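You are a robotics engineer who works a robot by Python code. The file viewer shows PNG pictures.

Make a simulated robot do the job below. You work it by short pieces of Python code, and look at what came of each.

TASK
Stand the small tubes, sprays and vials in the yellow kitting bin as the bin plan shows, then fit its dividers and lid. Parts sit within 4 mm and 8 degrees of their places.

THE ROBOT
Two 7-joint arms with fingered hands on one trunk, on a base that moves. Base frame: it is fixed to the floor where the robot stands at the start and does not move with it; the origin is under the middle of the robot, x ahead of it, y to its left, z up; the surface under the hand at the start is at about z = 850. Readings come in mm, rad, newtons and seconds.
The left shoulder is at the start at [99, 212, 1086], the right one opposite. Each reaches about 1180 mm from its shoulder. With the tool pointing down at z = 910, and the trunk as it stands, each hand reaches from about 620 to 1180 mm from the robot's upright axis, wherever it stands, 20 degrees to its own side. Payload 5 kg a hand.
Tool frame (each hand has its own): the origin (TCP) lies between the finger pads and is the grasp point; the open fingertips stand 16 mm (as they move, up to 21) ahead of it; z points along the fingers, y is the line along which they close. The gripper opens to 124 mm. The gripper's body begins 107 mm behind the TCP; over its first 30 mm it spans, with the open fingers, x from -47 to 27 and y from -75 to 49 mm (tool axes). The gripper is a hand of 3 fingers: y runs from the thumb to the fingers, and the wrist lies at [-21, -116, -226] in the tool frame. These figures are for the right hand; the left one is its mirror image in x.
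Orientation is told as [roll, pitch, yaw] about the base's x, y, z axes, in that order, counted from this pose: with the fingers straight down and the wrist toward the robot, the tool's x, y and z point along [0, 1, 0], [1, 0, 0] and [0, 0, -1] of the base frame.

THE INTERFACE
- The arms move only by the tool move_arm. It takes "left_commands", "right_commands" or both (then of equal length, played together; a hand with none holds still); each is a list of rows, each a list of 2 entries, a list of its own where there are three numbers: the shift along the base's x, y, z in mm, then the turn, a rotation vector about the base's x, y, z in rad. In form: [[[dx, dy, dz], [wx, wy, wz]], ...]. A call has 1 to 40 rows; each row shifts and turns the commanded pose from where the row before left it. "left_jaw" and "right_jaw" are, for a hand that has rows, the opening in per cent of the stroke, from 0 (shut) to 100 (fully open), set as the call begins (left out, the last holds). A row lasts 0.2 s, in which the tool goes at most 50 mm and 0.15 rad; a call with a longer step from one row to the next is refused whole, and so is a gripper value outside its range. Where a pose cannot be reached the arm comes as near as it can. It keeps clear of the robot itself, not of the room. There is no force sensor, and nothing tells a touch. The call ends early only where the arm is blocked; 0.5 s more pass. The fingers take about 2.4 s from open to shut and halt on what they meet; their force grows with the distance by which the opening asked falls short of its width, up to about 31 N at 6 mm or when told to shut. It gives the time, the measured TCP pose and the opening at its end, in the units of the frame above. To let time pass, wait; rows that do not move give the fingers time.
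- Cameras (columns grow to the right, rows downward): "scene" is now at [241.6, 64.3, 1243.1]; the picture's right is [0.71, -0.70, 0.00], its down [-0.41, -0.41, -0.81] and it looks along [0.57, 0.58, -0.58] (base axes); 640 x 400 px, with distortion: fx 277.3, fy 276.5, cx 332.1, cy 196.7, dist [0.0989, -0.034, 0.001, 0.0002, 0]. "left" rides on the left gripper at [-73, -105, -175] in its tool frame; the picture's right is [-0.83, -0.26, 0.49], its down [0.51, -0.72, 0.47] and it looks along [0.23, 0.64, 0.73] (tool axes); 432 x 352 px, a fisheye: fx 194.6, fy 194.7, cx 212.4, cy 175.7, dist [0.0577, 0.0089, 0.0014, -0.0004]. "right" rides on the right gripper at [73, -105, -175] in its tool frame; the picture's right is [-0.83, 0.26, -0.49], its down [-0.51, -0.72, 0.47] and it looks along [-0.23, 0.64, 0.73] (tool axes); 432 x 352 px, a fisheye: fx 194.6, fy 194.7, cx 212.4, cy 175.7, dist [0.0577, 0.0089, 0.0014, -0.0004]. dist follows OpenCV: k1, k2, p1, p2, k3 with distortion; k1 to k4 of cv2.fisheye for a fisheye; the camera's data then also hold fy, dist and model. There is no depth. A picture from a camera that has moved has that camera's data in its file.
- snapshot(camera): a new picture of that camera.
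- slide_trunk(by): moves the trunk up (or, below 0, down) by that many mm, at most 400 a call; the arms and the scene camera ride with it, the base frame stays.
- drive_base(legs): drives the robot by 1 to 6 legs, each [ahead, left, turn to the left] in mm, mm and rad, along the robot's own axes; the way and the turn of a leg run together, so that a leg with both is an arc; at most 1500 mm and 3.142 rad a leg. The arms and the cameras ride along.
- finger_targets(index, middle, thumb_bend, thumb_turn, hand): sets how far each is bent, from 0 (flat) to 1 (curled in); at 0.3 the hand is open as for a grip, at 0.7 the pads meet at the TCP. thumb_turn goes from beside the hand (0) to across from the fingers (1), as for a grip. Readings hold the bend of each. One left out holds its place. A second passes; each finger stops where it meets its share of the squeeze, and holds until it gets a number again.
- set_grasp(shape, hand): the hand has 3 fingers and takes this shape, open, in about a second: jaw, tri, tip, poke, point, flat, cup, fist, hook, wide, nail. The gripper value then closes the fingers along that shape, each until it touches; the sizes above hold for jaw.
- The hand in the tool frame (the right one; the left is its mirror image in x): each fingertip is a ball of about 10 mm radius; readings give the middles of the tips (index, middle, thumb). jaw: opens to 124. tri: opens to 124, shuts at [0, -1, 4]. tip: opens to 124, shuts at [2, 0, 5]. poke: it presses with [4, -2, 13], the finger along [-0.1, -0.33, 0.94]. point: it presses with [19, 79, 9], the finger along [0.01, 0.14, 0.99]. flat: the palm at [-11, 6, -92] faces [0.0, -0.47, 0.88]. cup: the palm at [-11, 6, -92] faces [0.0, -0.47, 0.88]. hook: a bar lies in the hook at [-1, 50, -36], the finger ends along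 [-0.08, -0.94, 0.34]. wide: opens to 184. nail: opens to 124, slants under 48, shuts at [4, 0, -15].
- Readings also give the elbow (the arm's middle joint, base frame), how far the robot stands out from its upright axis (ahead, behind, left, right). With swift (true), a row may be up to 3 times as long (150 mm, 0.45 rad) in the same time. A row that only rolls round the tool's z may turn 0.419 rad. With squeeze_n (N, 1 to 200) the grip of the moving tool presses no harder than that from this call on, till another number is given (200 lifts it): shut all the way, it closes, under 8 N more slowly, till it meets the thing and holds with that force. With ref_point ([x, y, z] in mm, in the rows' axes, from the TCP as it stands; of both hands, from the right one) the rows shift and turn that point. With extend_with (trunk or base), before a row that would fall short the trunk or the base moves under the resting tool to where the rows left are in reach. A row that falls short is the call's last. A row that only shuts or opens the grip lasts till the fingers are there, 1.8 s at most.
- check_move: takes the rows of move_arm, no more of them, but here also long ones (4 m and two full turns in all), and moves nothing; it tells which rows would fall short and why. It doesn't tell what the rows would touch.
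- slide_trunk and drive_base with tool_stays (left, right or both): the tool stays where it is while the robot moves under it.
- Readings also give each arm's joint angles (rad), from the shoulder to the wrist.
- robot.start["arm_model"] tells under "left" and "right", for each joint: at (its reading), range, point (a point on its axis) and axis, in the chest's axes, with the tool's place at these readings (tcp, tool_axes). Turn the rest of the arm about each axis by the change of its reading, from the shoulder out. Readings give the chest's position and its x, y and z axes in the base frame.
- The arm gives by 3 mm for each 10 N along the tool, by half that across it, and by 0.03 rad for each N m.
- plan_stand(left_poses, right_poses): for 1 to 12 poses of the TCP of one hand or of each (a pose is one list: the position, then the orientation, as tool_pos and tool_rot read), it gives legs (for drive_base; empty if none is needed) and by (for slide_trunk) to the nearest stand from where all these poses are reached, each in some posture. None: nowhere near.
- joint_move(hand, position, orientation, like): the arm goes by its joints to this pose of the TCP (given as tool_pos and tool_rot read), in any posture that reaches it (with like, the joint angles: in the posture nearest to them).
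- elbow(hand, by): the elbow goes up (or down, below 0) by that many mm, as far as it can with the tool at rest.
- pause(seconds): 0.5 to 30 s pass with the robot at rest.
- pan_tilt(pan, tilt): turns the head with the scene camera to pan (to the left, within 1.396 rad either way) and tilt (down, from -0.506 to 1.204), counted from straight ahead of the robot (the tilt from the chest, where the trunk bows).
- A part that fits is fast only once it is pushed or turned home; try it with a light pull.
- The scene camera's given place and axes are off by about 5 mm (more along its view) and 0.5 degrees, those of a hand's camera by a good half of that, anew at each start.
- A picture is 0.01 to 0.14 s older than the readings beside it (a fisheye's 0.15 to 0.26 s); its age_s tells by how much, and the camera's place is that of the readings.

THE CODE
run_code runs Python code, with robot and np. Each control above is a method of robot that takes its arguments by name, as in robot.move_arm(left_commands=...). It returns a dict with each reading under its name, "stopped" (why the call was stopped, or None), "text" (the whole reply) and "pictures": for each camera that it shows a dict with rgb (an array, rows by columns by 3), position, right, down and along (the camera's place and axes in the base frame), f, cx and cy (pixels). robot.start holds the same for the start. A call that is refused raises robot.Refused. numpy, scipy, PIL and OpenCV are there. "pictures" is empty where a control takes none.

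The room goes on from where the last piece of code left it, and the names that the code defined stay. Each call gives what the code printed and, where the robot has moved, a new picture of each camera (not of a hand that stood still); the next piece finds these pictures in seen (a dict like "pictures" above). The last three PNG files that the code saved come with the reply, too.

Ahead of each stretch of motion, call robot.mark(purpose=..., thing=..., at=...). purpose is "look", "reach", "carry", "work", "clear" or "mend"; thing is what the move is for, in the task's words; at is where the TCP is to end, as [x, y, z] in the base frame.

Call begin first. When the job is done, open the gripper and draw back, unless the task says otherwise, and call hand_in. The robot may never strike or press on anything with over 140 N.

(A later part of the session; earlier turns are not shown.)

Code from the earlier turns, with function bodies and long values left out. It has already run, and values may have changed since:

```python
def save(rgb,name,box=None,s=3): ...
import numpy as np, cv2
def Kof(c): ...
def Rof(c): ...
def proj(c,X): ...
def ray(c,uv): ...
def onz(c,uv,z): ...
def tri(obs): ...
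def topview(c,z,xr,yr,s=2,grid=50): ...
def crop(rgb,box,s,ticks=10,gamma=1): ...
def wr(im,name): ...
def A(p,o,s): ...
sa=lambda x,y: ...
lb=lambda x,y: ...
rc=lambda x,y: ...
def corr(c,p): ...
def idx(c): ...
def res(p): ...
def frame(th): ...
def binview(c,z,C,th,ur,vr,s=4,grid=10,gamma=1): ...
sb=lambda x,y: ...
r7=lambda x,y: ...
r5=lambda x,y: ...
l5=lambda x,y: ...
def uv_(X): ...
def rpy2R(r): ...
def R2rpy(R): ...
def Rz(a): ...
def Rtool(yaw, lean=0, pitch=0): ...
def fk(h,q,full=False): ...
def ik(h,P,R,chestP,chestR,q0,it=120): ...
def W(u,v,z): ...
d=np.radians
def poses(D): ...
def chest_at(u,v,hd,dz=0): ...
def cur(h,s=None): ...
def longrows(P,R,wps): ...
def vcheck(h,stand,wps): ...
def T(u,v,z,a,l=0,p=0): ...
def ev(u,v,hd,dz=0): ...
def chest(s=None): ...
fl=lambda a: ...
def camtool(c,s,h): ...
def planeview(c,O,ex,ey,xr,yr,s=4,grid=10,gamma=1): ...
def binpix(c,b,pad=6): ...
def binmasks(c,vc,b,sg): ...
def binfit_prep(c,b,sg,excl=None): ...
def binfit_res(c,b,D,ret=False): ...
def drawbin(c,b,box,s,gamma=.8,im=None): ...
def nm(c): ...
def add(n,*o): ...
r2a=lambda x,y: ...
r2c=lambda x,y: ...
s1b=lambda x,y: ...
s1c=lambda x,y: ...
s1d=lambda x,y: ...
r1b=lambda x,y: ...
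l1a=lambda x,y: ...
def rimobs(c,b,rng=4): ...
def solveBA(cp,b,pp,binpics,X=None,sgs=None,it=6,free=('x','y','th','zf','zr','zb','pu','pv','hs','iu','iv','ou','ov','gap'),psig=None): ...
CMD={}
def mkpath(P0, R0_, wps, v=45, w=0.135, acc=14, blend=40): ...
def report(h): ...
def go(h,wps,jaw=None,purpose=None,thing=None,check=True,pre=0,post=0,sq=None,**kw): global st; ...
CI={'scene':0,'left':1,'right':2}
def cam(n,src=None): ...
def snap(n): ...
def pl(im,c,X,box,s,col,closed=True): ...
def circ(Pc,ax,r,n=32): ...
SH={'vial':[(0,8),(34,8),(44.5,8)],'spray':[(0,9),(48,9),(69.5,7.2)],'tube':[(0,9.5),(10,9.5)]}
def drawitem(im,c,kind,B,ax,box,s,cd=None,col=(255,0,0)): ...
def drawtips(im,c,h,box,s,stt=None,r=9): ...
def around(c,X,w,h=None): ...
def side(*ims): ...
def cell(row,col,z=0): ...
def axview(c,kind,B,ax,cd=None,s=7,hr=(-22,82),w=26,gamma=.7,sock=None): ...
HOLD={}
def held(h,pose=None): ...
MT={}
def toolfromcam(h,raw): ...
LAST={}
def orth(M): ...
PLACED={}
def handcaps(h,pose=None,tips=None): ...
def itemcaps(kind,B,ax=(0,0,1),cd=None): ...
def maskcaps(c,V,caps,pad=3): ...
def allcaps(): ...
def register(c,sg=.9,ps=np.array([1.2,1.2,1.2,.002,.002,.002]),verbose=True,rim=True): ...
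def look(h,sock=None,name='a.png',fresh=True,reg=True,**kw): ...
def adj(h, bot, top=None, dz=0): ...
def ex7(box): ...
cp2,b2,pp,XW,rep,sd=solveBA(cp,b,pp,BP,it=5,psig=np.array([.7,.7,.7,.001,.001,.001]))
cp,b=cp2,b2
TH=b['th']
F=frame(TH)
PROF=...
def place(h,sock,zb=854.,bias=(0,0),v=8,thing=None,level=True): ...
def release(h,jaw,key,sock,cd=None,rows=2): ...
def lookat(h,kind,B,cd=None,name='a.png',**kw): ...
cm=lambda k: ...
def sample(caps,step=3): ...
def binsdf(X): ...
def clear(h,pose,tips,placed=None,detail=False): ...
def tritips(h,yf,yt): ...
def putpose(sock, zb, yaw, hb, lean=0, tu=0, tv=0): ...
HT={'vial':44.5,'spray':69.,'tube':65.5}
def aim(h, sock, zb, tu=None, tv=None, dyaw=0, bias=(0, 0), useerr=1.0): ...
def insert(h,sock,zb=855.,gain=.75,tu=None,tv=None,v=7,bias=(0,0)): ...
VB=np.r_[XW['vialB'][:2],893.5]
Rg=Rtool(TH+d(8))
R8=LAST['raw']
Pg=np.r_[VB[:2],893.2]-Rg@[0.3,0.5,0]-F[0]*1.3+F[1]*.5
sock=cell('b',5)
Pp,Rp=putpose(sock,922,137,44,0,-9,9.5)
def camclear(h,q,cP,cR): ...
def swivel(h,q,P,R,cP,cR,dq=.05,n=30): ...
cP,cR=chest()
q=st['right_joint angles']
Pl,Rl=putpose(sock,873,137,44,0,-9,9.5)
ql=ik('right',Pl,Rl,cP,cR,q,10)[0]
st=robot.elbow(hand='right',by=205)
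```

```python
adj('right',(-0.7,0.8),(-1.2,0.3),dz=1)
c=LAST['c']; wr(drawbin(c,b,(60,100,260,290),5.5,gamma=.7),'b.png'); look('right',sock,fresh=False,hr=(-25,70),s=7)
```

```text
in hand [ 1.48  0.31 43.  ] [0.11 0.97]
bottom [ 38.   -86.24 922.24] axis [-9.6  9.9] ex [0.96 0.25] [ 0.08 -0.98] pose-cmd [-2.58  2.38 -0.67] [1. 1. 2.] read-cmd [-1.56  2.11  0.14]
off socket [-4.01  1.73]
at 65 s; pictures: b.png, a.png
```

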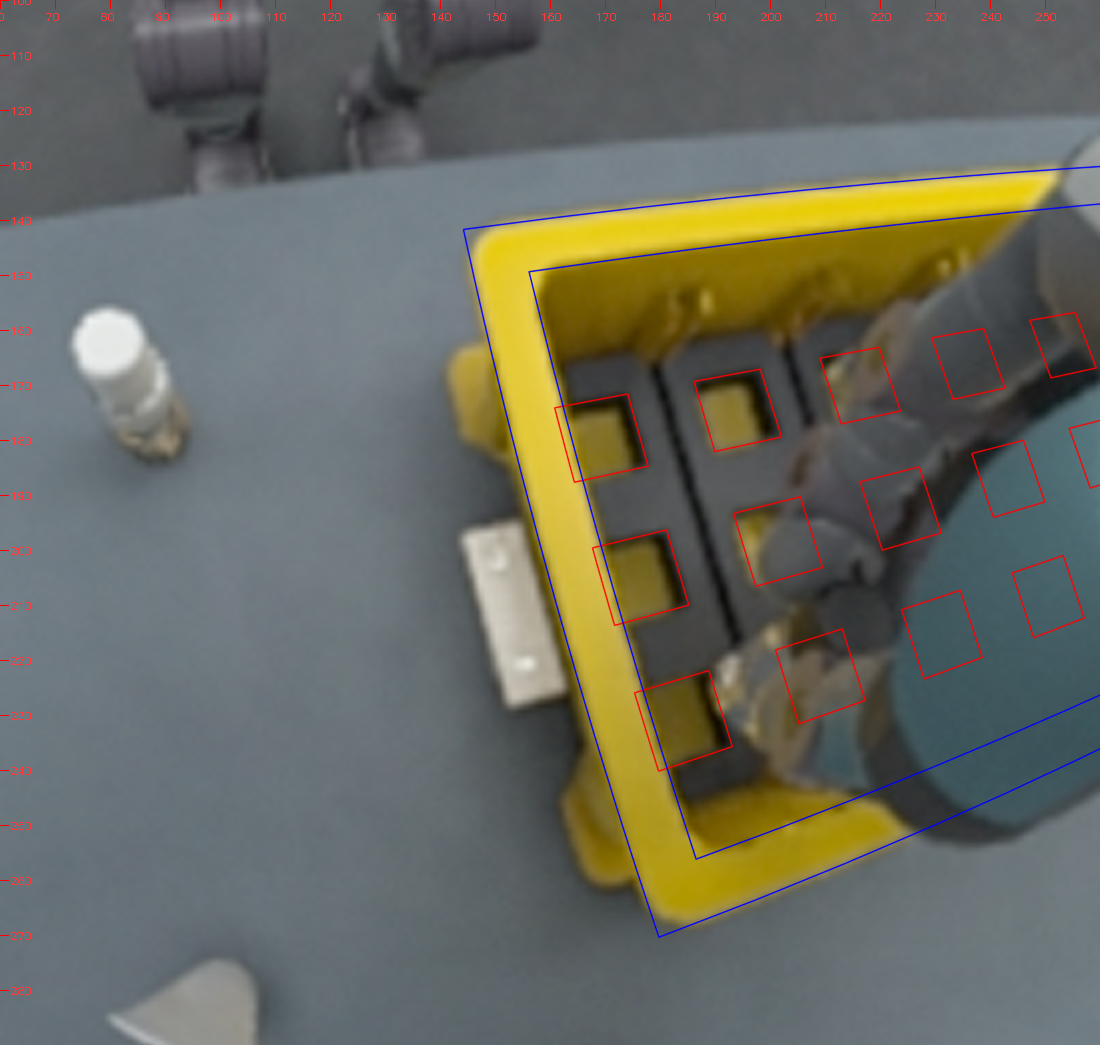

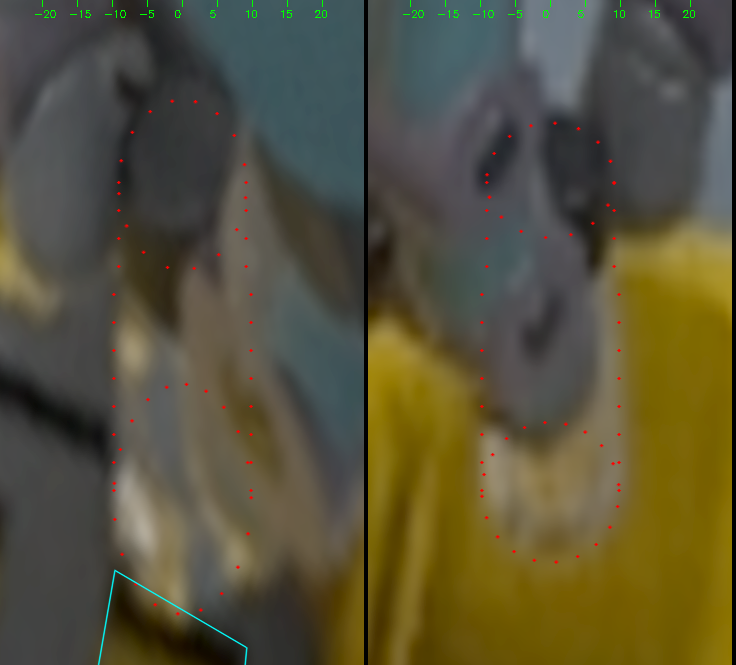

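```python
a_=np.array([0.0,0.035,-1]); HOLD['right']['ax']=a_/np.linalg.norm(a_)
print(np.degrees(F@held('right',LAST['pose'])[1]))
for tu,tv in ((-8,9),(-9,10),(-10,11),(-11,11)):
    print(tu,tv,[clear('right',aim('right',sock,zb,tu,tv,useerr=0),st['right_fingertips'],detail=True)[0] for zb in (874,864,861)])
P1,R1_=aim('right',sock,874.5,-9.5,10.5,useerr=.7)
go('right',[(np.r_[P1[:2],950],R1_,10),(P1,R1_,12)],purpose='carry',thing='vial',acc=6,blend=6)
look('right',sock,hr=(-30,70),s=8)
```

```text
[-10.29  10.65  55.35]
-8 9 [np.float64(0.4), np.float64(-2.2), np.float64(-2.5)]
-9 10 [np.float64(1.6), np.float64(-1.0), np.float64(-1.3)]
-10 11 [np.float64(2.8), np.float64(0.1), np.float64(-0.1)]
-11 11 [np.float64(3.8), np.float64(1.3), np.float64(1.1)]
right t 66.8 stop None uvz [ 39.1 -83.  917. ] err [-0.  -0.9 -0.1] [-2. -4. -4.] gap 9.1 tips [12.9, 14.3, 3.9] [-0.4, -15.6, 4.3] q [2.525, 0.511, -1.873, 1.628, 2.278, -1.328, -1.346]
  reg [ 0.96 -1.13 -0.33] [0.6 1.  0.1] [(2790, 0.14), (11, 0.36)]
  reg [-0.11  0.1   0.11] [0.3 0.2 0.3] [(3118, 0.14), (29, 0.16)]
bottom [ 42.94 -88.24 875.31] axis [-9.5 10.5] ex [0.96 0.25] [ 0.1  -0.97] pose-cmd [-1.05  1.51  0.3 ] [-1. -4. -4.] read-cmd [-0.03 -0.94 -0.06]
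off socket [ 0.93 -0.27]
at 67 s; pictures: scene, right, a.png
```

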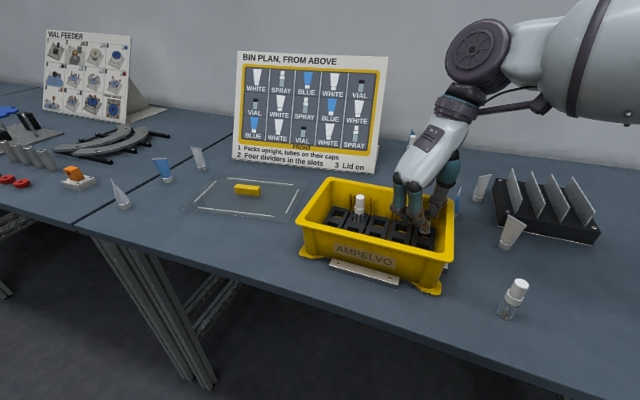

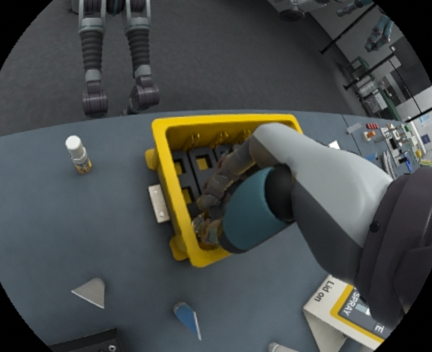

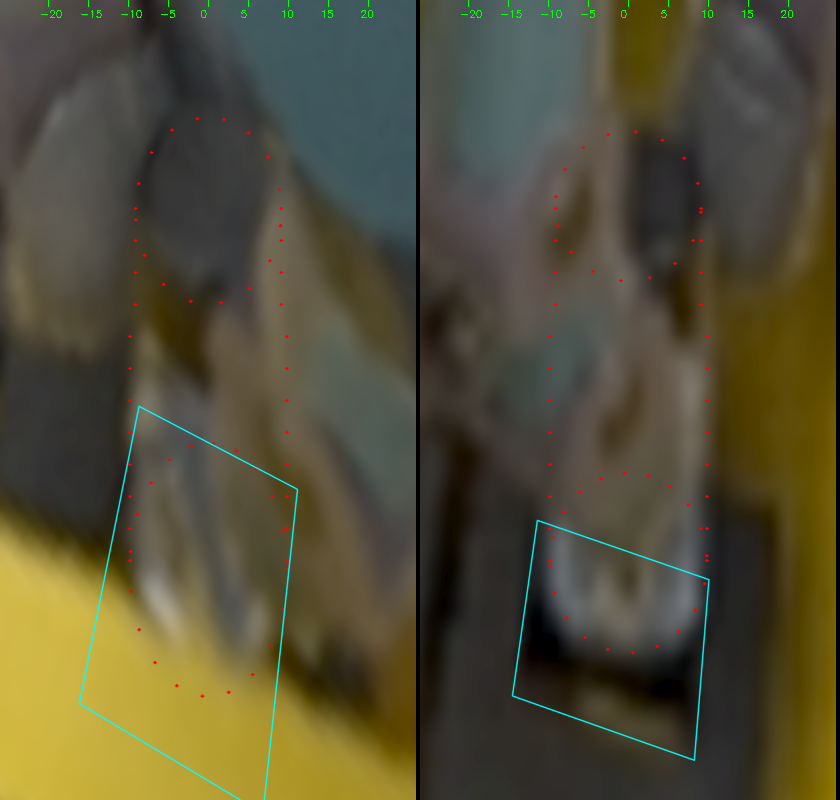

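```python
adj('right',(0,-0.4),(0,0))
insert('right',sock,861.5,tu=-10,tv=10.8,bias=(.2,-.5),v=5)
look('right',sock,hr=(-30,70),s=8)
```

```text
in hand [ 1.27  0.65 43.01] [0.28 1.57]
right t 68.2 stop None uvz [ 38.5 -83.5 902.7] err [ 0.1 -1.3 -0.5] [ 2.  2. -3.] gap 9.1 tips [12.9, 14.3, 3.9] [-0.4, -15.6, 4.3] q [2.536, 0.508, -1.897, 1.639, 2.276, -1.307, -1.347]
  reg [ 1.24  0.07 -0.13] [-0.4  0.7  0.2] [(2608, 0.15), (13, 0.3)]
  reg [-0.13  0.14  0.27] [0.3 0.2 0.2] [(2704, 0.16), (31, 0.2)]
bottom [ 43.   -88.98 861.2 ] axis [-9.6 10.4] ex [0.96 0.25] [ 0.11 -0.97] pose-cmd [-0.3   0.82  0.05] [ 3. -0. -5.] read-cmd [ 0.08 -1.34 -0.52]
off socket [ 0.99 -1.02]
at 68 s; pictures: scene, right, a.png
```

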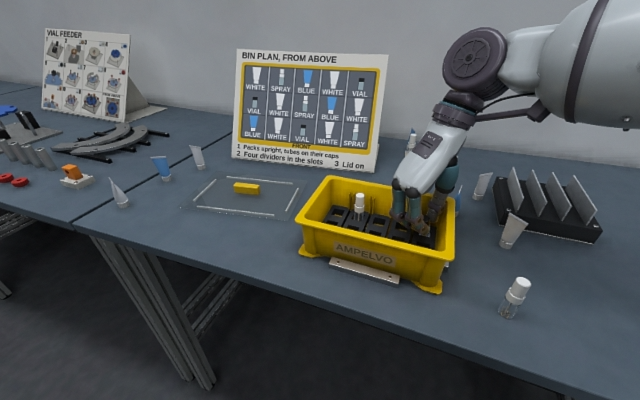

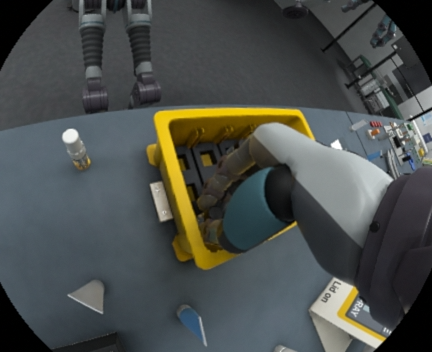

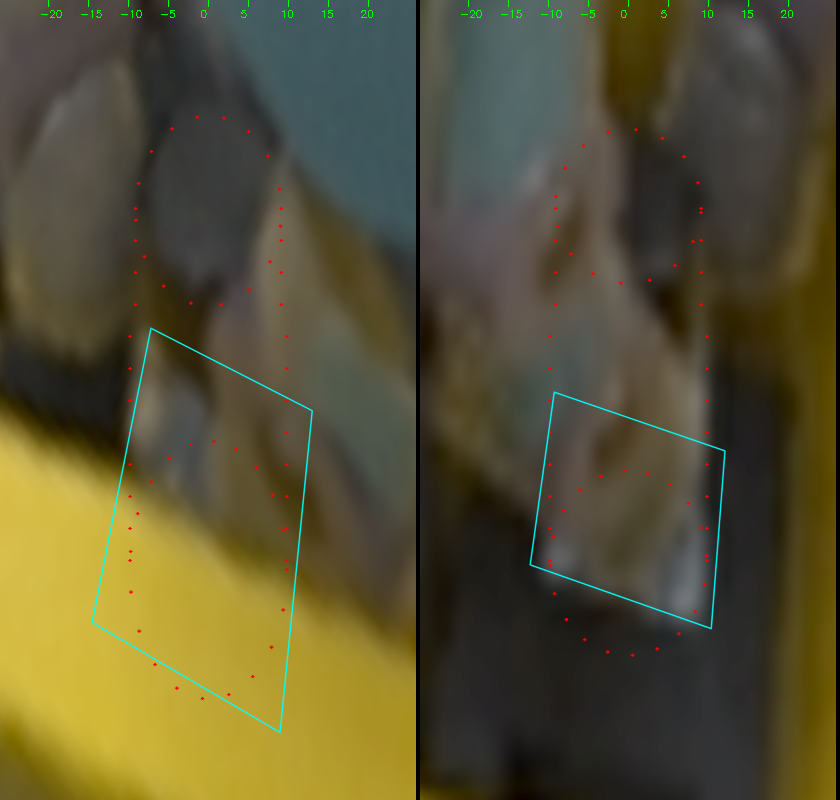

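```python
bd=st['right_bend']; print(bd)
robot.mark(purpose='clear',thing='vial',at=fl(CMD['right'][0]))
st=robot.finger_targets(index=0.615,middle=0.615,thumb_bend=round(bd[2]-0.005,3),hand='right'); report('right')
PLACED['b5']=('vial',np.r_[sock[:2],853.],(0,0,1),None); HOLD['right']=None
P0,R0_=CMD['right']
go('right',[(P0+[0,0,22],R0_,7),(P0+[0,0,70]-F[0]*8+F[1]*8,R0_,25)],purpose='clear',thing='vial',acc=8,blend=8)
def checkcell(key,h='right',name='a.png',**kw):
    k,B,ax,cd=PLACED[key]; c=register(snap(h),verbose=False); cs=register(snap('scene'),.7,verbose=False)
    wr(side(axview(c,k,B,np.array(ax,float),cd,sock=B,**kw)[0],axview(cs,k,B,np.array(ax,float),cd,sock=B,**kw)[0]),name)
checkcell('b5',hr=(-20,70),s=6)
```

```text
[0.67, 0.67, 0.67, 1.0]
right t 69.4 stop None uvz [ 38.5 -83.5 902.9] err [ 0.1 -1.3 -0.3] [ 2.  2. -3.] gap 25.1 tips [10.6, 21.3, 5.1] [-0.1, -17.2, 4.0] q [2.536, 0.508, -1.897, 1.639, 2.276, -1.307, -1.347]
right t 71.5 stop None uvz [ 29.8 -75.8 973.3] err [-0.7 -1.6  0.1] [ 1. -1. -5.] gap 26.5 tips [9.0, 23.8, 5.0] [-0.1, -17.2, 4.0] q [2.588, 0.501, -1.843, 1.623, 2.323, -1.382, -1.311]
at 71 s; pictures: scene, right, a.png
```

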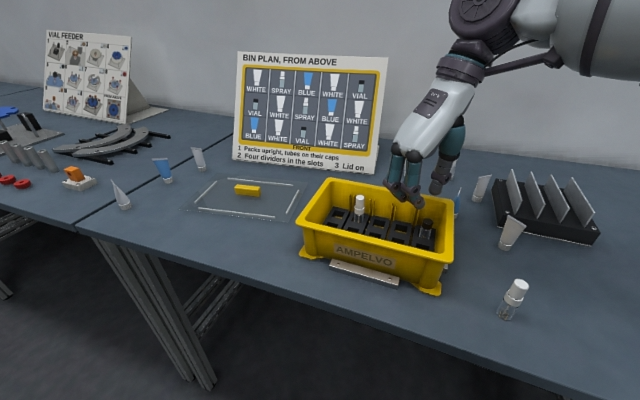

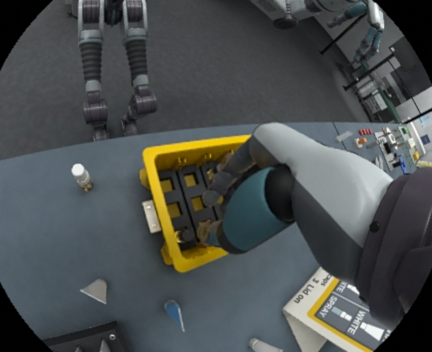

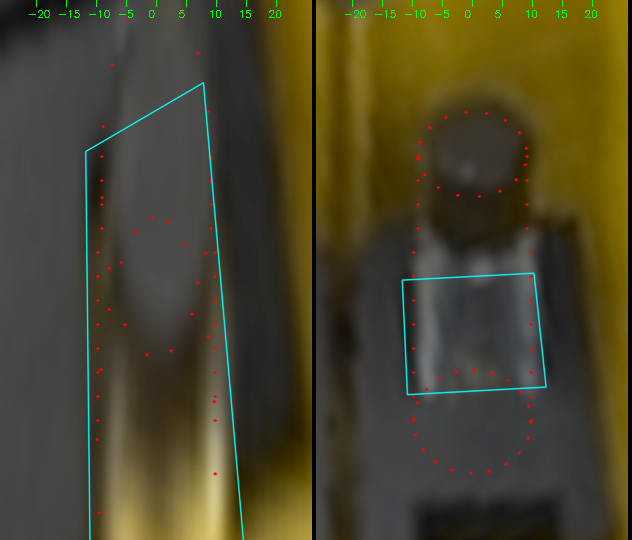

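```python
def tubeP(key): return ('tube',cell(key[0],int(key[1]),853),(0,0,1),F[1])
def sprP(key): return ('spray',cell(key[0],int(key[1]),853),(0,0,1),None)
fmt=lambda t:'(%.1f,%.1f)'%t
def scan(h,key,yaw,hb,tips,tilts,zbs,placed,lean=0):
    for tu,tv in tilts: print('  ',key,'yaw',yaw,'tilt',(tu,tv),[fmt(clear(h,putpose(cell(key[0],int(key[1])),zb,yaw,hb,lean,tu,tv),tritips(h,*tips),placed,True)) for zb in zbs])
pl_=dict(PLACED); zbs=(855,859,862)
print('back3 tube, no mid'); scan('right','b3',0,64,(12,12),[(-6,0),(-9,0),(-12,0)],zbs,pl_)
print('back3 tube lean'); scan('right','b3',0,64,(12,12),[(-6,0),(-9,0),(-12,0)],zbs,pl_,-35)
print('with mid spray'); scan('right','b3',0,64,(12,12),[(-9,0)],zbs,{**pl_,'m3':sprP('m3')})
print('front4 tube'); scan('right','f4',0,64,(12,12),[(4,0),(7,0),(10,0)],zbs,{**pl_,'f5':sprP('f5')})
print('mid2 tube'); scan('right','m2',0,64,(12,12),[(0,0),(-3,0)],zbs,{**pl_,'f2':tubeP('f2'),'m3':sprP('m3')})
print('mid5 tube'); scan('right','m5',0,64,(12,12),[(0,0),(2,1)],zbs,{**pl_,'f5':sprP('f5'),'m4':tubeP('m4')})
print('f5 spray'); scan('right','f5',45,67,(15,19),[(3,3),(5,5),(7,7)],zbs,pl_)
print('m3 spray'); 
for yaw in (0,90): scan('right','m3',yaw,67,(15,19),[(0,0)],zbs,{**pl_,'b3':tubeP('b3'),'b4':tubeP('b4'),'f4':tubeP('f4')})
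print('m1 vial left'); 
for lean in (0,-15,-30,15,30): scan('left','m1',0,43,(17,19),[(0,-3)],zbs,{**pl_,'m2':tubeP('m2')},lean)
```

```text
back3 tube, no mid
   b3 yaw 0 tilt (-6, 0) ['(-4.6,14.2)', '(-3.1,14.4)', '(-2.1,14.8)']
   b3 yaw 0 tilt (-9, 0) ['(-0.4,13.8)', '(0.9,14.0)', '(1.8,14.4)']
   b3 yaw 0 tilt (-12, 0) ['(3.8,13.7)', '(4.9,13.9)', '(5.7,14.3)']
back3 tube lean
   b3 yaw 0 tilt (-6, 0) ['(-9.7,16.3)', '(-8.1,16.4)', '(-6.9,16.4)']
   b3 yaw 0 tilt (-9, 0) ['(-5.6,14.7)', '(-4.2,15.5)', '(-3.0,15.6)']
   b3 yaw 0 tilt (-12, 0) ['(-1.5,12.9)', '(-0.2,14.2)', '(0.9,14.9)']
with mid spray
   b3 yaw 0 tilt (-9, 0) ['(-0.4,-8.4)', '(0.9,-5.5)', '(1.8,-3.3)']
front4 tube
   f4 yaw 0 tilt (4, 0) ['(-4.7,17.9)', '(-1.9,17.9)', '(-0.1,18.1)']
   f4 yaw 0 tilt (7, 0) ['(-1.0,19.4)', '(2.0,19.4)', '(3.7,19.5)']
   f4 yaw 0 tilt (10, 0) ['(3.1,21.0)', '(5.6,21.0)', '(7.5,21.0)']
mid2 tube
   m2 yaw 0 tilt (0, 0) ['(23.0,2.5)', '(25.4,4.0)', '(27.3,5.5)']
   m2 yaw 0 tilt (-3, 0) ['(22.7,4.0)', '(24.2,6.6)', '(25.3,8.6)']
mid5 tube
   m5 yaw 0 tilt (0, 0) ['(3.4,2.9)', '(3.5,5.5)', '(3.6,7.4)']
   m5 yaw 0 tilt (2, 1) ['(4.4,5.4)', '(4.6,7.6)', '(4.7,8.1)']
f5 spray
   f5 yaw 45 tilt (3, 3) ['(-1.6,43.2)', '(-0.1,45.4)', '(1.1,47.1)']
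   f5 yaw 45 tilt (5, 5) ['(1.3,41.1)', '(2.7,43.2)', '(3.9,44.9)']
   f5 yaw 45 tilt (7, 7) ['(4.3,39.0)', '(5.5,41.0)', '(6.6,42.7)']
m3 spray
   m3 yaw 0 tilt (0, 0) ['(23.9,2.5)', '(25.0,5.2)', '(26.1,7.5)']
   m3 yaw 90 tilt (0, 0) ['(39.7,15.8)', '(40.6,16.3)', '(41.5,17.1)']
m1 vial left
   m1 yaw 0 tilt (0, -3) ['(4.8,10.5)', '(4.9,11.0)', '(5.0,11.4)']
   m1 yaw 0 tilt (0, -3) ['(-4.4,12.8)', '(-3.4,11.8)', '(-2.7,11.1)']
   m1 yaw 0 tilt (0, -3) ['(-14.2,12.8)', '(-12.7,11.8)', '(-12.0,11.1)']
   m1 yaw 0 tilt (0, -3) ['(5.4,1.0)', '(5.5,2.9)', '(5.6,4.7)']
   m1 yaw 0 tilt (0, -3) ['(6.8,-9.1)', '(6.9,-6.9)', '(7.0,-5.3)']
at 71 s; pictures: none, as the robot has not moved
```

```python
def tubefrom(a,e):
    cd=XW[a]-XW[e]; cd[2]=0; cd/=np.linalg.norm(cd); return ('tube',np.r_[((XW[a]+XW[e])/2)[:2],849.5],(0,0,1),cd)
LOOSE={'w1':tubefrom('w1a','w1b'),'w2':tubefrom('w2a','w2b'),'w3':tubefrom('w3a','w3b'),'w4':tubefrom('w4a','w4b'),'b2':tubefrom('b2a','b2b'),'b3':tubefrom('b3a','b3b'),
 'sB':('spray',np.r_[XW['sprayB'][:2],849.5],(0,0,1),None),'sF':('spray',np.r_[XW['sprayF'][:2],849.5],(0,0,1),None)}
for k,v in LOOSE.items(): print(k,uv_(v[1])[:2],None if v[3] is None else round(np.degrees(np.arctan2(*(F@v[3])[1::-1])),1))
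c=corr(R8,cp[2]); box=(110,125,250,315); im=crop(c['rgb'],box,6,gamma=.8)
SH['tube']=[(0,9.8),(10,9.8)]; SH['spray']=[(0,10.2),(68.5,8.2)]
for k in('w3','w4','b3','sB'): drawitem(im,c,LOOSE[k][0],LOOSE[k][1],(0,0,1),box,6,LOOSE[k][3])
wr(im,'a.png')
P0,R0_=CMD['right']; SB=LOOSE['sB'][1]
for yaw in (25,35,45,55):
    Rg=Rtool(TH+d(yaw)); Pg=SB+[0,0,67]
    r=robot.check_move(right_commands=longrows(P0,R0_,[(Pg+[0,0,100],Rg),(Pg,Rg)]))
    print(yaw,clear('right',(Pg,Rg),tritips('right',24,25),{k:v for k,v in LOOSE.items() if k!='sB'},True),r['text'][:150])
```

```text
w1 [  79.26 -230.34] 44.8
w2 [ 227.86 -190.89] 129.4
w3 [ 309.19 -128.43] 17.5
w4 [290.73 -26.05] 97.0
b2 [ 144.52 -139.4 ] -9.2
b3 [452.1  -10.38] 26.8
sB [390.29 -16.39] None
sF [ -73.63 -212.47] None
25 (np.float64(252.3), np.float64(1.7)) every row is in reach
right fingertips at the last pose, as now bent (base frame): [[922.0, 520.0, 911.0], [939.0, 501.0, 911.0], [898.0, 485.0, 912.0
35 (np.float64(256.3), np.float64(5.3)) every row is in reach
right fingertips at the last pose, as now bent (base frame): [[918.0, 521.0, 911.0], [938.0, 506.0, 911.0], [900.0, 483.0, 912.0
45 (np.float64(261.5), np.float64(9.9)) every row is in reach
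right fingertips at the last pose, as now bent (base frame): [[913.0, 522.0, 911.0], [936.0, 511.0, 911.0], [903.0, 481.0, 912.0
55 (np.float64(267.6), np.float64(14.4)) every row is in reach
right fingertips at the last pose, as now bent (base frame): [[909.0, 522.0, 911.0], [933.0, 515.0, 911.0], [906.0, 480.0, 912.0
at 71 s; pictures: scene, a.png
```

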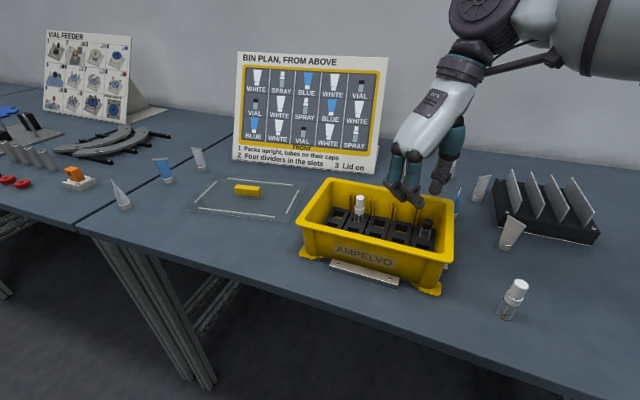

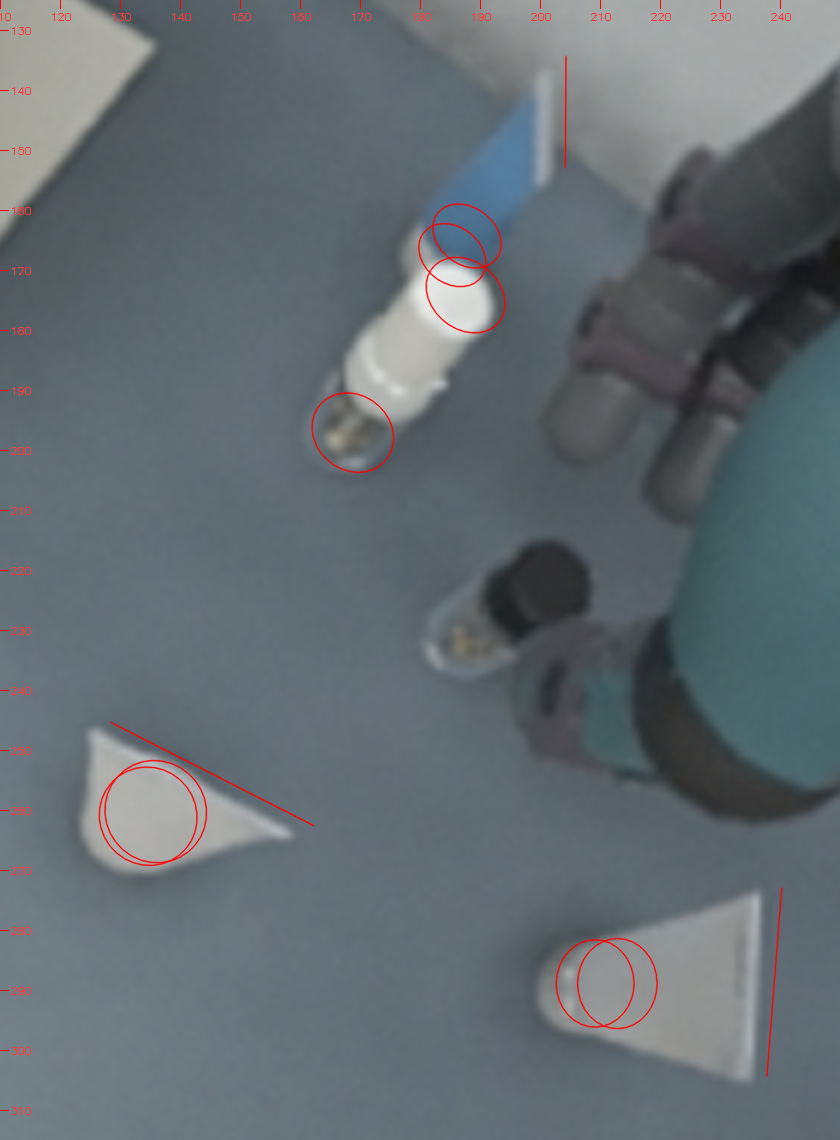

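```python
Rg=Rtool(TH+d(48)); SB=LOOSE['sB'][1]-F[0]*1+F[1]*.7
Pg=SB+[0,0,67]-Rg@[.3,.5,0]
go('right',[(Pg+[0,0,75]-F[0]*20,Rg),(Pg+[0,0,27],Rg,22)],jaw=23,purpose='reach',thing='spray',blend=30)
lookat('right','spray',SB,hr=(-25,95),s=6)
```

```text
right t 75.3 stop None uvz [388.9 -17.4 943.3] err [-0.3 -1.2 -0.2] [1. 0. 1.] gap 25.3 tips [13.6, 23.9, 4.5] [-0.7, -24.9, 3.1] q [2.433, 0.124, -2.0, 0.63, 2.271, -0.922, -0.414]
ex [ 0.23 -0.97] [ 0.06 -1.  ] item in tool [ 1.06  0.35 93.62] pose-cmd [ 0.61 -0.43 -0.38]
at 75 s; pictures: scene, right, a.png
```

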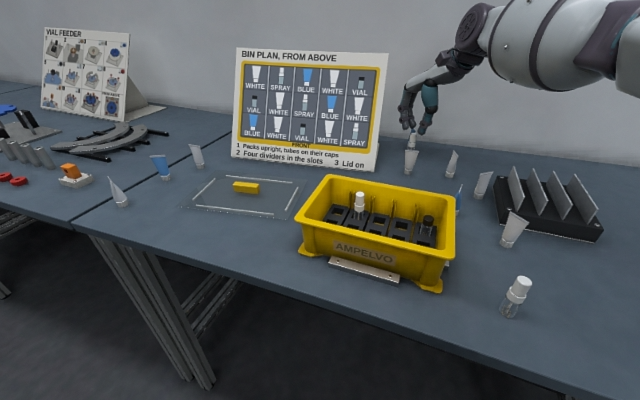

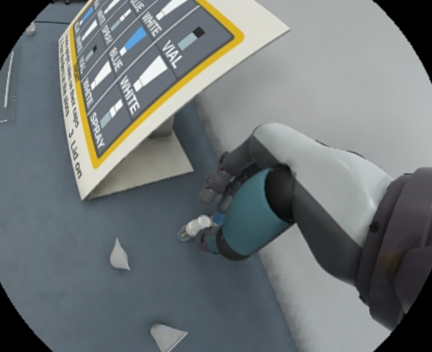

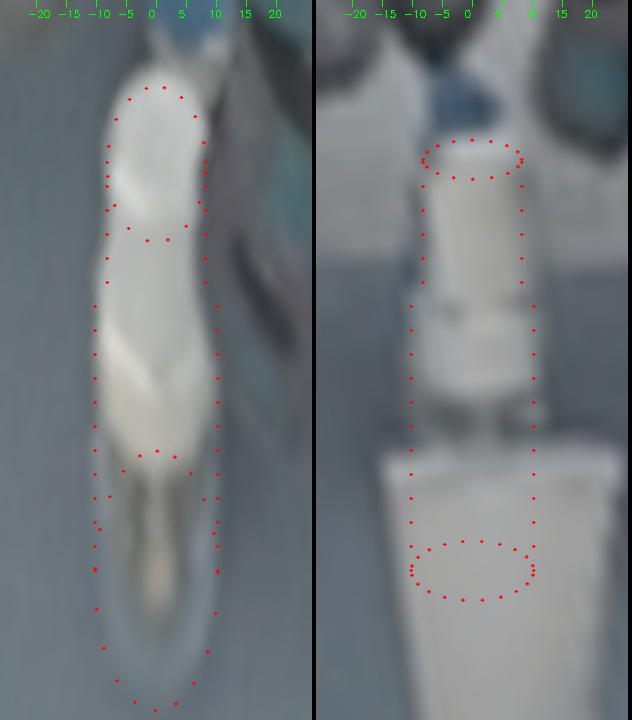

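```python
R9=LAST['raw']
Pg=Pg+F[0]*.7-F[1]*.2
go('right',[(Pg,Rg)],purpose='reach',thing='spray',v=12)
go('right',[],jaw=0,sq=4,post=1); print(st['right_fingertips'])
assert 4<st['right_finger_gap']<16
del LOOSE['sB']
HOLD['right']=dict(kind='spray',B=np.array([0.8,0.5,67]),ax=np.array([0,0,-1.]))
sock=cell('f',5)
Pp,Rp=putpose(sock,905,46,67,0,5,5)
go('right',[(np.r_[Pg[:2],1022]-F[0]*6,Rg,30),(np.r_[Pp[:2],1022],Rp),(Pp,Rp,20)],purpose='carry',thing='spray',blend=25)
look('right',sock,hr=(-25,85),s=7)
```

```text
right t 76.6 stop None uvz [389.7 -16.4 916.5] err [-0.2  0.   0. ] [1. 0. 1.] gap 25.3 tips [13.6, 23.9, 4.5] [-0.7, -24.9, 3.1] q [2.403, 0.134, -1.991, 0.649, 2.244, -0.89, -0.408]
right t 78.0 stop None uvz [390.  -18.  915.5] err [ 0.1 -1.5 -1. ] [1. 0. 1.] gap 4.2 tips [12.8, 10.0, 4.9] [-0.1, -14.3, 4.2] q [2.403, 0.134, -1.991, 0.651, 2.244, -0.888, -0.408]
[[12.8, 10.0, 4.9], [-12.8, 13.6, 5.3], [-0.1, -14.3, 4.2]]
right t 82.0 stop None uvz [-36.3 -83.9 970.2] err [-0.2 -1.7 -1.3] [ 2. -2.  1.] gap 4.6 tips [12.8, 10.0, 4.9] [0.5, -15.3, 4.0] q [2.59, 0.766, -1.724, 2.15, 1.538, -1.101, 0.707]
  reg [ 0.91 -0.63 -1.12] [-0.3 -0.1 -0. ] [(6648, 0.15), (18, 0.77)]
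  reg [0.04 0.12 0.08] [0.2 0.2 0.4] [(2776, 0.17), (24, 0.21)]
bottom [-41.32 -88.27 905.19] axis [4.9 5. ] ex [ 0.2  -0.98] [ 0. -1.] pose-cmd [ 0.85 -1.24  0.26] [ 0. -1. -1.] read-cmd [-0.16 -1.73 -1.29]
off socket [ 0.69 -0.31]
at 82 s; pictures: scene, right, a.png
```

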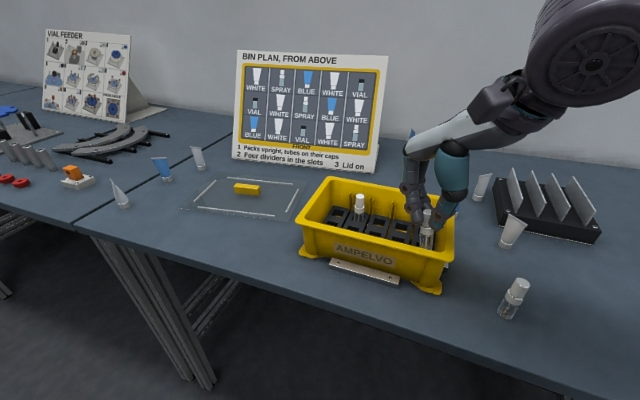

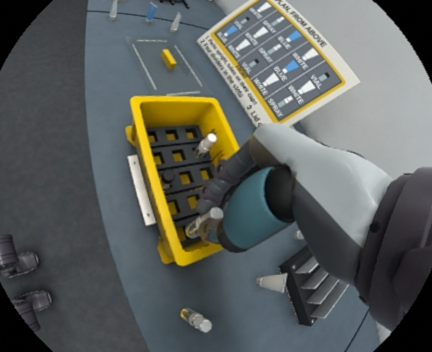

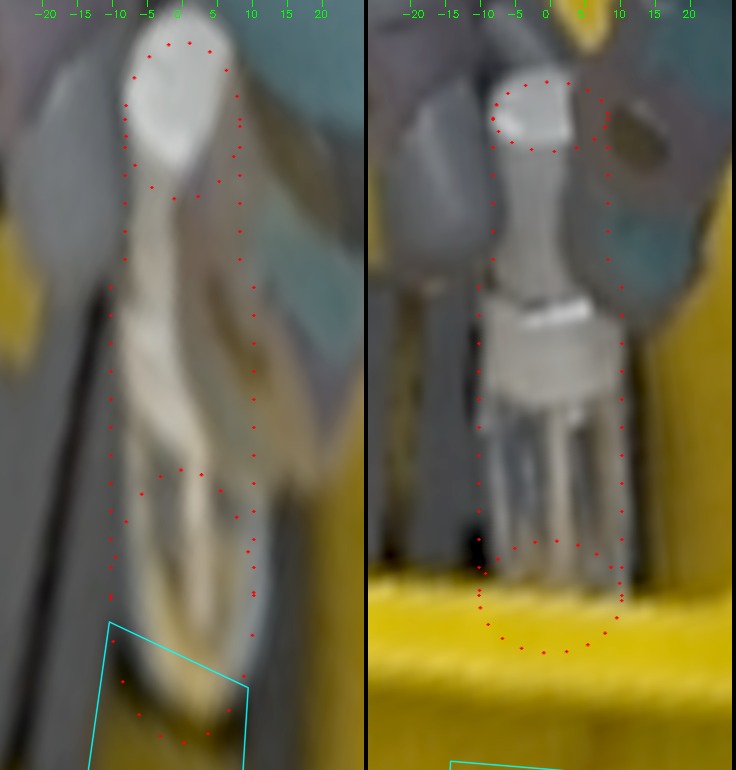

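```python
def adj2(h,bot,top=None,dz=0):
    P_,R_=LAST['pose']; B,ax,cd=held(h,LAST['pose']); Hh=HT[HOLD[h]['kind']]; top=bot if top is None else top
    db=F[0]*bot[0]+F[1]*bot[1]+ax*dz; dt=F[0]*top[0]+F[1]*top[1]+ax*dz
    a2=ax*Hh+dt-db; HOLD[h]['B']=R_.T@(B+db-P_); HOLD[h]['ax']=R_.T@a2/np.linalg.norm(a2); print('in hand',HOLD[h]['B'],np.degrees(HOLD[h]['ax'][:2]))
PROF['spray']=[(0,10.2),(35,10.2),(47.5,10.2),(47.6,8.2),(70,8.2)]; HT['spray']=70
adj2('right',(0.9,-2.2),(0.5,0.3),dz=.7)
print([clear('right',aim('right',sock,zb,5,6.5,useerr=0),tritips('right',15,18),detail=True) for zb in (857,860)])
P1,R1_=aim('right',sock,873.5,5,6.5,useerr=.6)
go('right',[(P1,R1_,12)],purpose='carry',thing='spray',acc=6)
look('right',sock,hr=(-30,85),s=7)
```

```text
in hand [-1.38 -0.45 66.41] [1.65 1.23]
[(np.float64(2.4), np.float64(42.5)), (np.float64(3.5), np.float64(44.1))]
right t 83.4 stop None uvz [-36.7 -80.5 937.4] err [ 0.4  0.3 -1.8] [ 1. -4.  2.] gap 5.6 tips [12.8, 10.0, 4.9] [-1.2, -13.7, 3.1] q [2.552, 0.766, -1.754, 2.168, 1.475, -1.065, 0.735]
  reg [ 1.02 -0.43  0.32] [-0.3  0.5  0.3] [(6116, 0.11), (17, 0.46)]
  reg [ 0.02  0.06 -0.08] [0.3 0.3 0.3] [(2274, 0.15), (21, 0.23)]
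bottom [-40.67 -87.56 873.93] axis [4.7 6.6] ex [ 0.25 -0.96] [ 0.04 -0.99] pose-cmd [ 1.6  -0.21  0.59] [-2. -5.  1.] read-cmd [ 0.36  0.32 -1.84]
off socket [1.34 0.4 ]
at 83 s; pictures: scene, right, a.png
```

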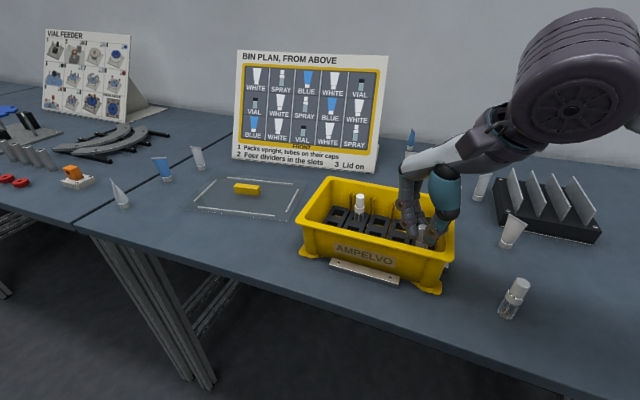

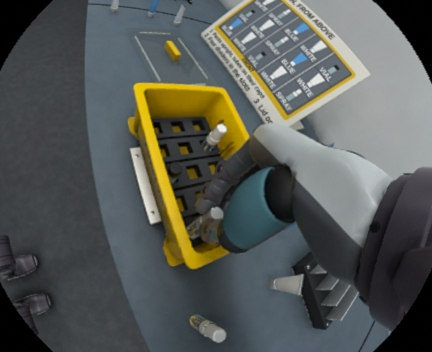

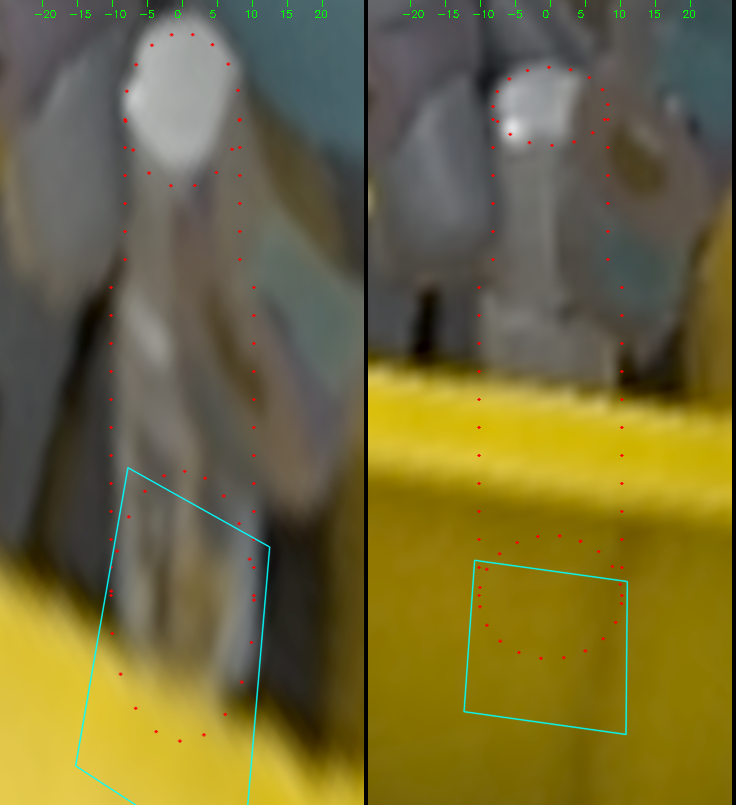

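```python
adj2('right',(0.5,-0.2),(1.4,0),dz=-.7)
insert('right',sock,857,bias=(-.2,-.3),v=6,gain=.85)
look('right',sock,hr=(-20,85),s=6)
```

```text
in hand [-1.9  -0.26 67.08] [1.24 1.85]
right t 84.7 stop None uvz [-37.6 -82.2 921.1] err [ 1.2 -1.  -1.9] [-4. -3.  0.] gap 5.7 tips [12.8, 10.0, 4.9] [0.4, -14.3, 2.4] q [2.536, 0.768, -1.778, 2.178, 1.44, -1.045, 0.75]
  reg [ 2.11 -1.23 -0.91] [1.2 1.3 0.6] [(5870, 0.14), (17, 0.28)]
  reg [-0.07  0.04 -0.22] [0.2 0.1 0.3] [(2062, 0.15), (20, 0.22)]
bottom [-41.44 -88.37 857.21] axis [5.5 6.7] ex [ 0.25 -0.96] [ 0.04 -0.99] pose-cmd [ 2.11 -0.41  0.8 ] [-1. -5.  1.] read-cmd [ 1.2  -0.99 -1.9 ]
off socket [ 0.57 -0.41]
at 85 s; pictures: scene, right, a.png
```

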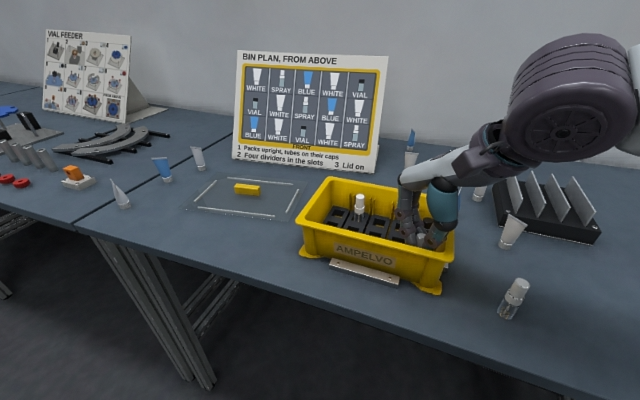

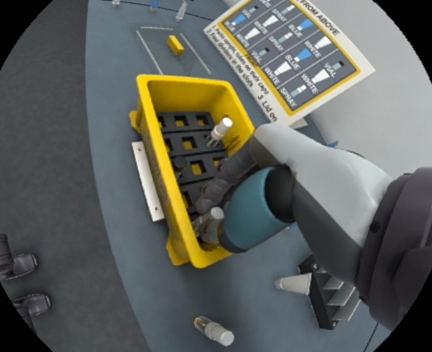

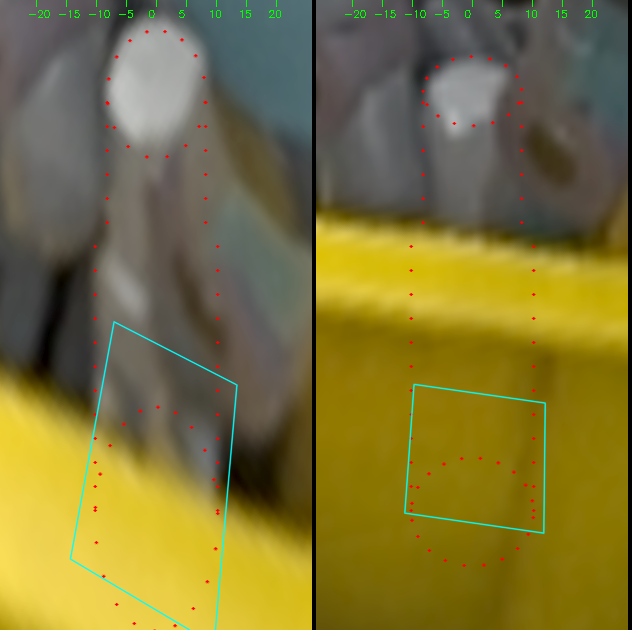

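```python
release('right',10,'f5',sock,rows=1)
P0,R0_=CMD['right']
go('right',[(P0+[0,0,18],R0_,8),(P0+[0,0,40]+F[0]*2+F[1]*2,R0_,20)],purpose='clear',thing='spray',acc=10,blend=6)
def tubepose(key,near,lean=0,depth=7):
    _,B,_,cd=LOOSE[key]; a=np.degrees(np.arctan2(*(F@cd)[1::-1]))+90; a=(a-near+90)%180-90+near
    R=Rtool(TH+d(a),d(lean)); return B+[0,0,65.5-depth]-R@[0.2,0,4.7],R,a
Pg,Rg,a=tubepose('b2',80); print(a)
go('right',[(np.r_[Pg[:2],975]-F[0]*15,Rg),(Pg+[0,0,27],Rg,22)],jaw=17,purpose='reach',thing='blue tube',blend=25)
def lookat(h,kind,B,cd=None,name='a.png',box=64,**kw):
    raw=LAST['raw']=robot.snapshot(camera=h)['pictures'][h]; c=corr(raw,cp[CI[h]]); cs=snap('scene'); P_,R_=toolfromcam(h,raw)
    LAST.update(c=c,sc=cs,pose=(P_,R_)); ax=np.array([0,0,1.])
    i1,e1=axview(c,kind,B,ax,cd,**kw); i2,e2=axview(cs,kind,B,ax,cd,**kw); LAST['ex']=(e1,e2); ims=[i1,i2]
    if kind=='tube':
        n=np.cross(cd,ax); n*=np.sign(n@R_[:,1]); ims.append(planeview(c,B+ax*65.3,np.cross(n,ax),-n,(-30,30),(-30,30),7,grid=5,gamma=.8)); print('top view right',(F@np.cross(n,ax))[:2],'up',(F@n)[:2])
    wr(side(*ims),name)
    print('ex',(F@e1)[:2],(F@e2)[:2],'item in tool',R_.T@(B-P_),'pose-cmd',F@(P_-CMD[h][0]))
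lookat('right','tube',LOOSE['b2'][1],LOOSE['b2'][3],hr=(-25,95),s=5.5)
```

```text
right t 86.0 stop None uvz [-37.4 -82.2 921.6] err [ 1.4 -1.  -1.4] [-1. -2. -1.] gap 11.0 tips [12.8, 16.0, 5.3] [-0.5, -17.0, 3.6] q [2.536, 0.768, -1.777, 2.178, 1.44, -1.045, 0.75]
right t 87.6 stop None uvz [-37.  -80.7 963.3] err [-0.2 -1.5  0.3] [-1. -2. -1.] gap 10.5 tips [11.8, 16.0, 4.6] [-0.5, -17.0, 3.6] q [2.573, 0.764, -1.724, 2.154, 1.522, -1.091, 0.716]
80.81386753639552
right t 89.9 stop None uvz [ 144.6 -142.1  938.8] err [-0.1 -2.7 -0.9] [1. 2. 0.] gap 18.3 tips [12.3, 20.5, 4.8] [-0.2, -22.4, 3.7] q [2.318, 0.744, -1.569, 1.58, 1.993, -1.091, -0.578]
top view right [ 0.99 -0.16] up [0.16 0.99]
ex [ 0.72 -0.69] [-0.15 -0.99] item in tool [ 1.33  0.34 90.74] pose-cmd [ 1.05 -0.6   0.54]
at 90 s; pictures: scene, right, a.png
```

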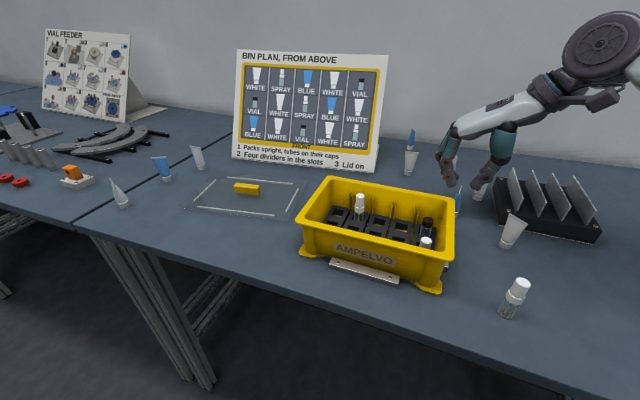

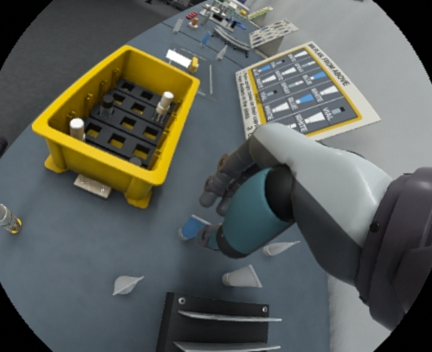

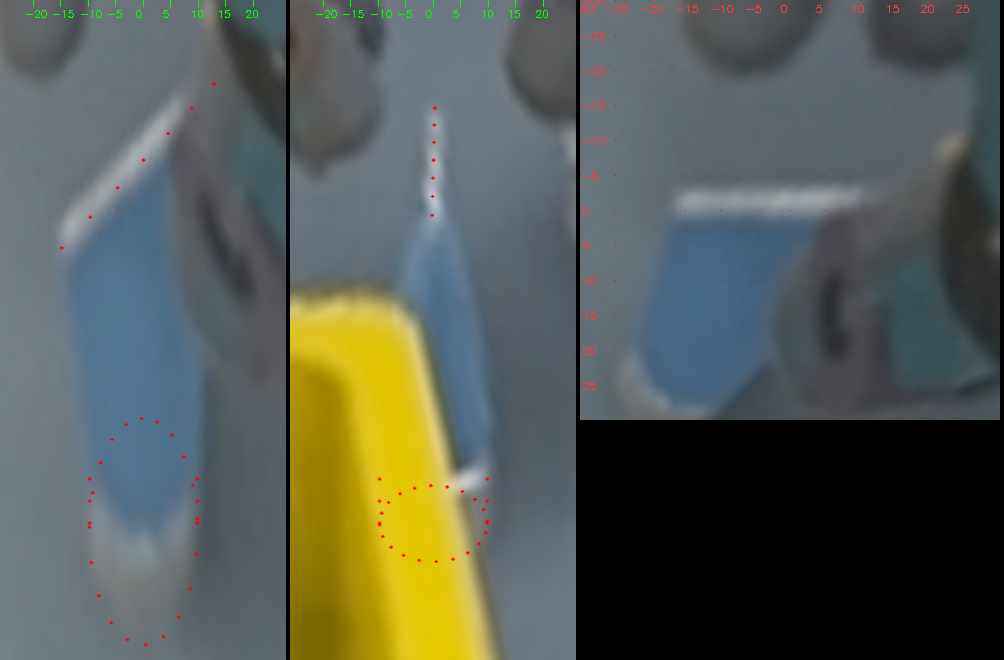

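```python
Pg=Pg-F[0]*.6+F[1]*.9+[0,0,.3]
go('right',[(Pg,Rg)],purpose='reach',thing='blue tube',v=12)
go('right',[],jaw=0,sq=3,post=1); print(st['right_fingertips'],st['right_bend'])
lookat('right','tube',LOOSE['b2'][1],LOOSE['b2'][3],hr=(-25,95),s=5.5)
```

```text
right t 91.3 stop None uvz [ 144.3 -139.5  911.4] err [ 0.2 -1.  -1.6] [1. 2. 0.] gap 18.3 tips [12.3, 20.5, 4.8] [-0.2, -22.4, 3.7] q [2.269, 0.747, -1.578, 1.588, 1.965, -1.052, -0.586]
right t 92.6 stop None uvz [ 144.5 -139.4  911.4] err [ 0.4 -0.8 -1.6] [1. 2. 0.] gap 3.1 tips [13.5, 9.1, 5.5] [0.0, -12.7, 3.5] q [2.269, 0.747, -1.578, 1.588, 1.965, -1.054, -0.586]
[[13.5, 9.1, 5.5], [-11.6, 12.3, 5.8], [0.0, -12.7, 3.5]] [0.7, 0.68, 0.69, 1.0]
top view right [ 0.99 -0.16] up [0.16 0.99]
ex [ 0.72 -0.69] [-0.14 -0.99] item in tool [ 0.09  0.98 63.44] pose-cmd [ 0.38 -1.89 -0.06]
at 93 s; pictures: scene, right, a.png
```

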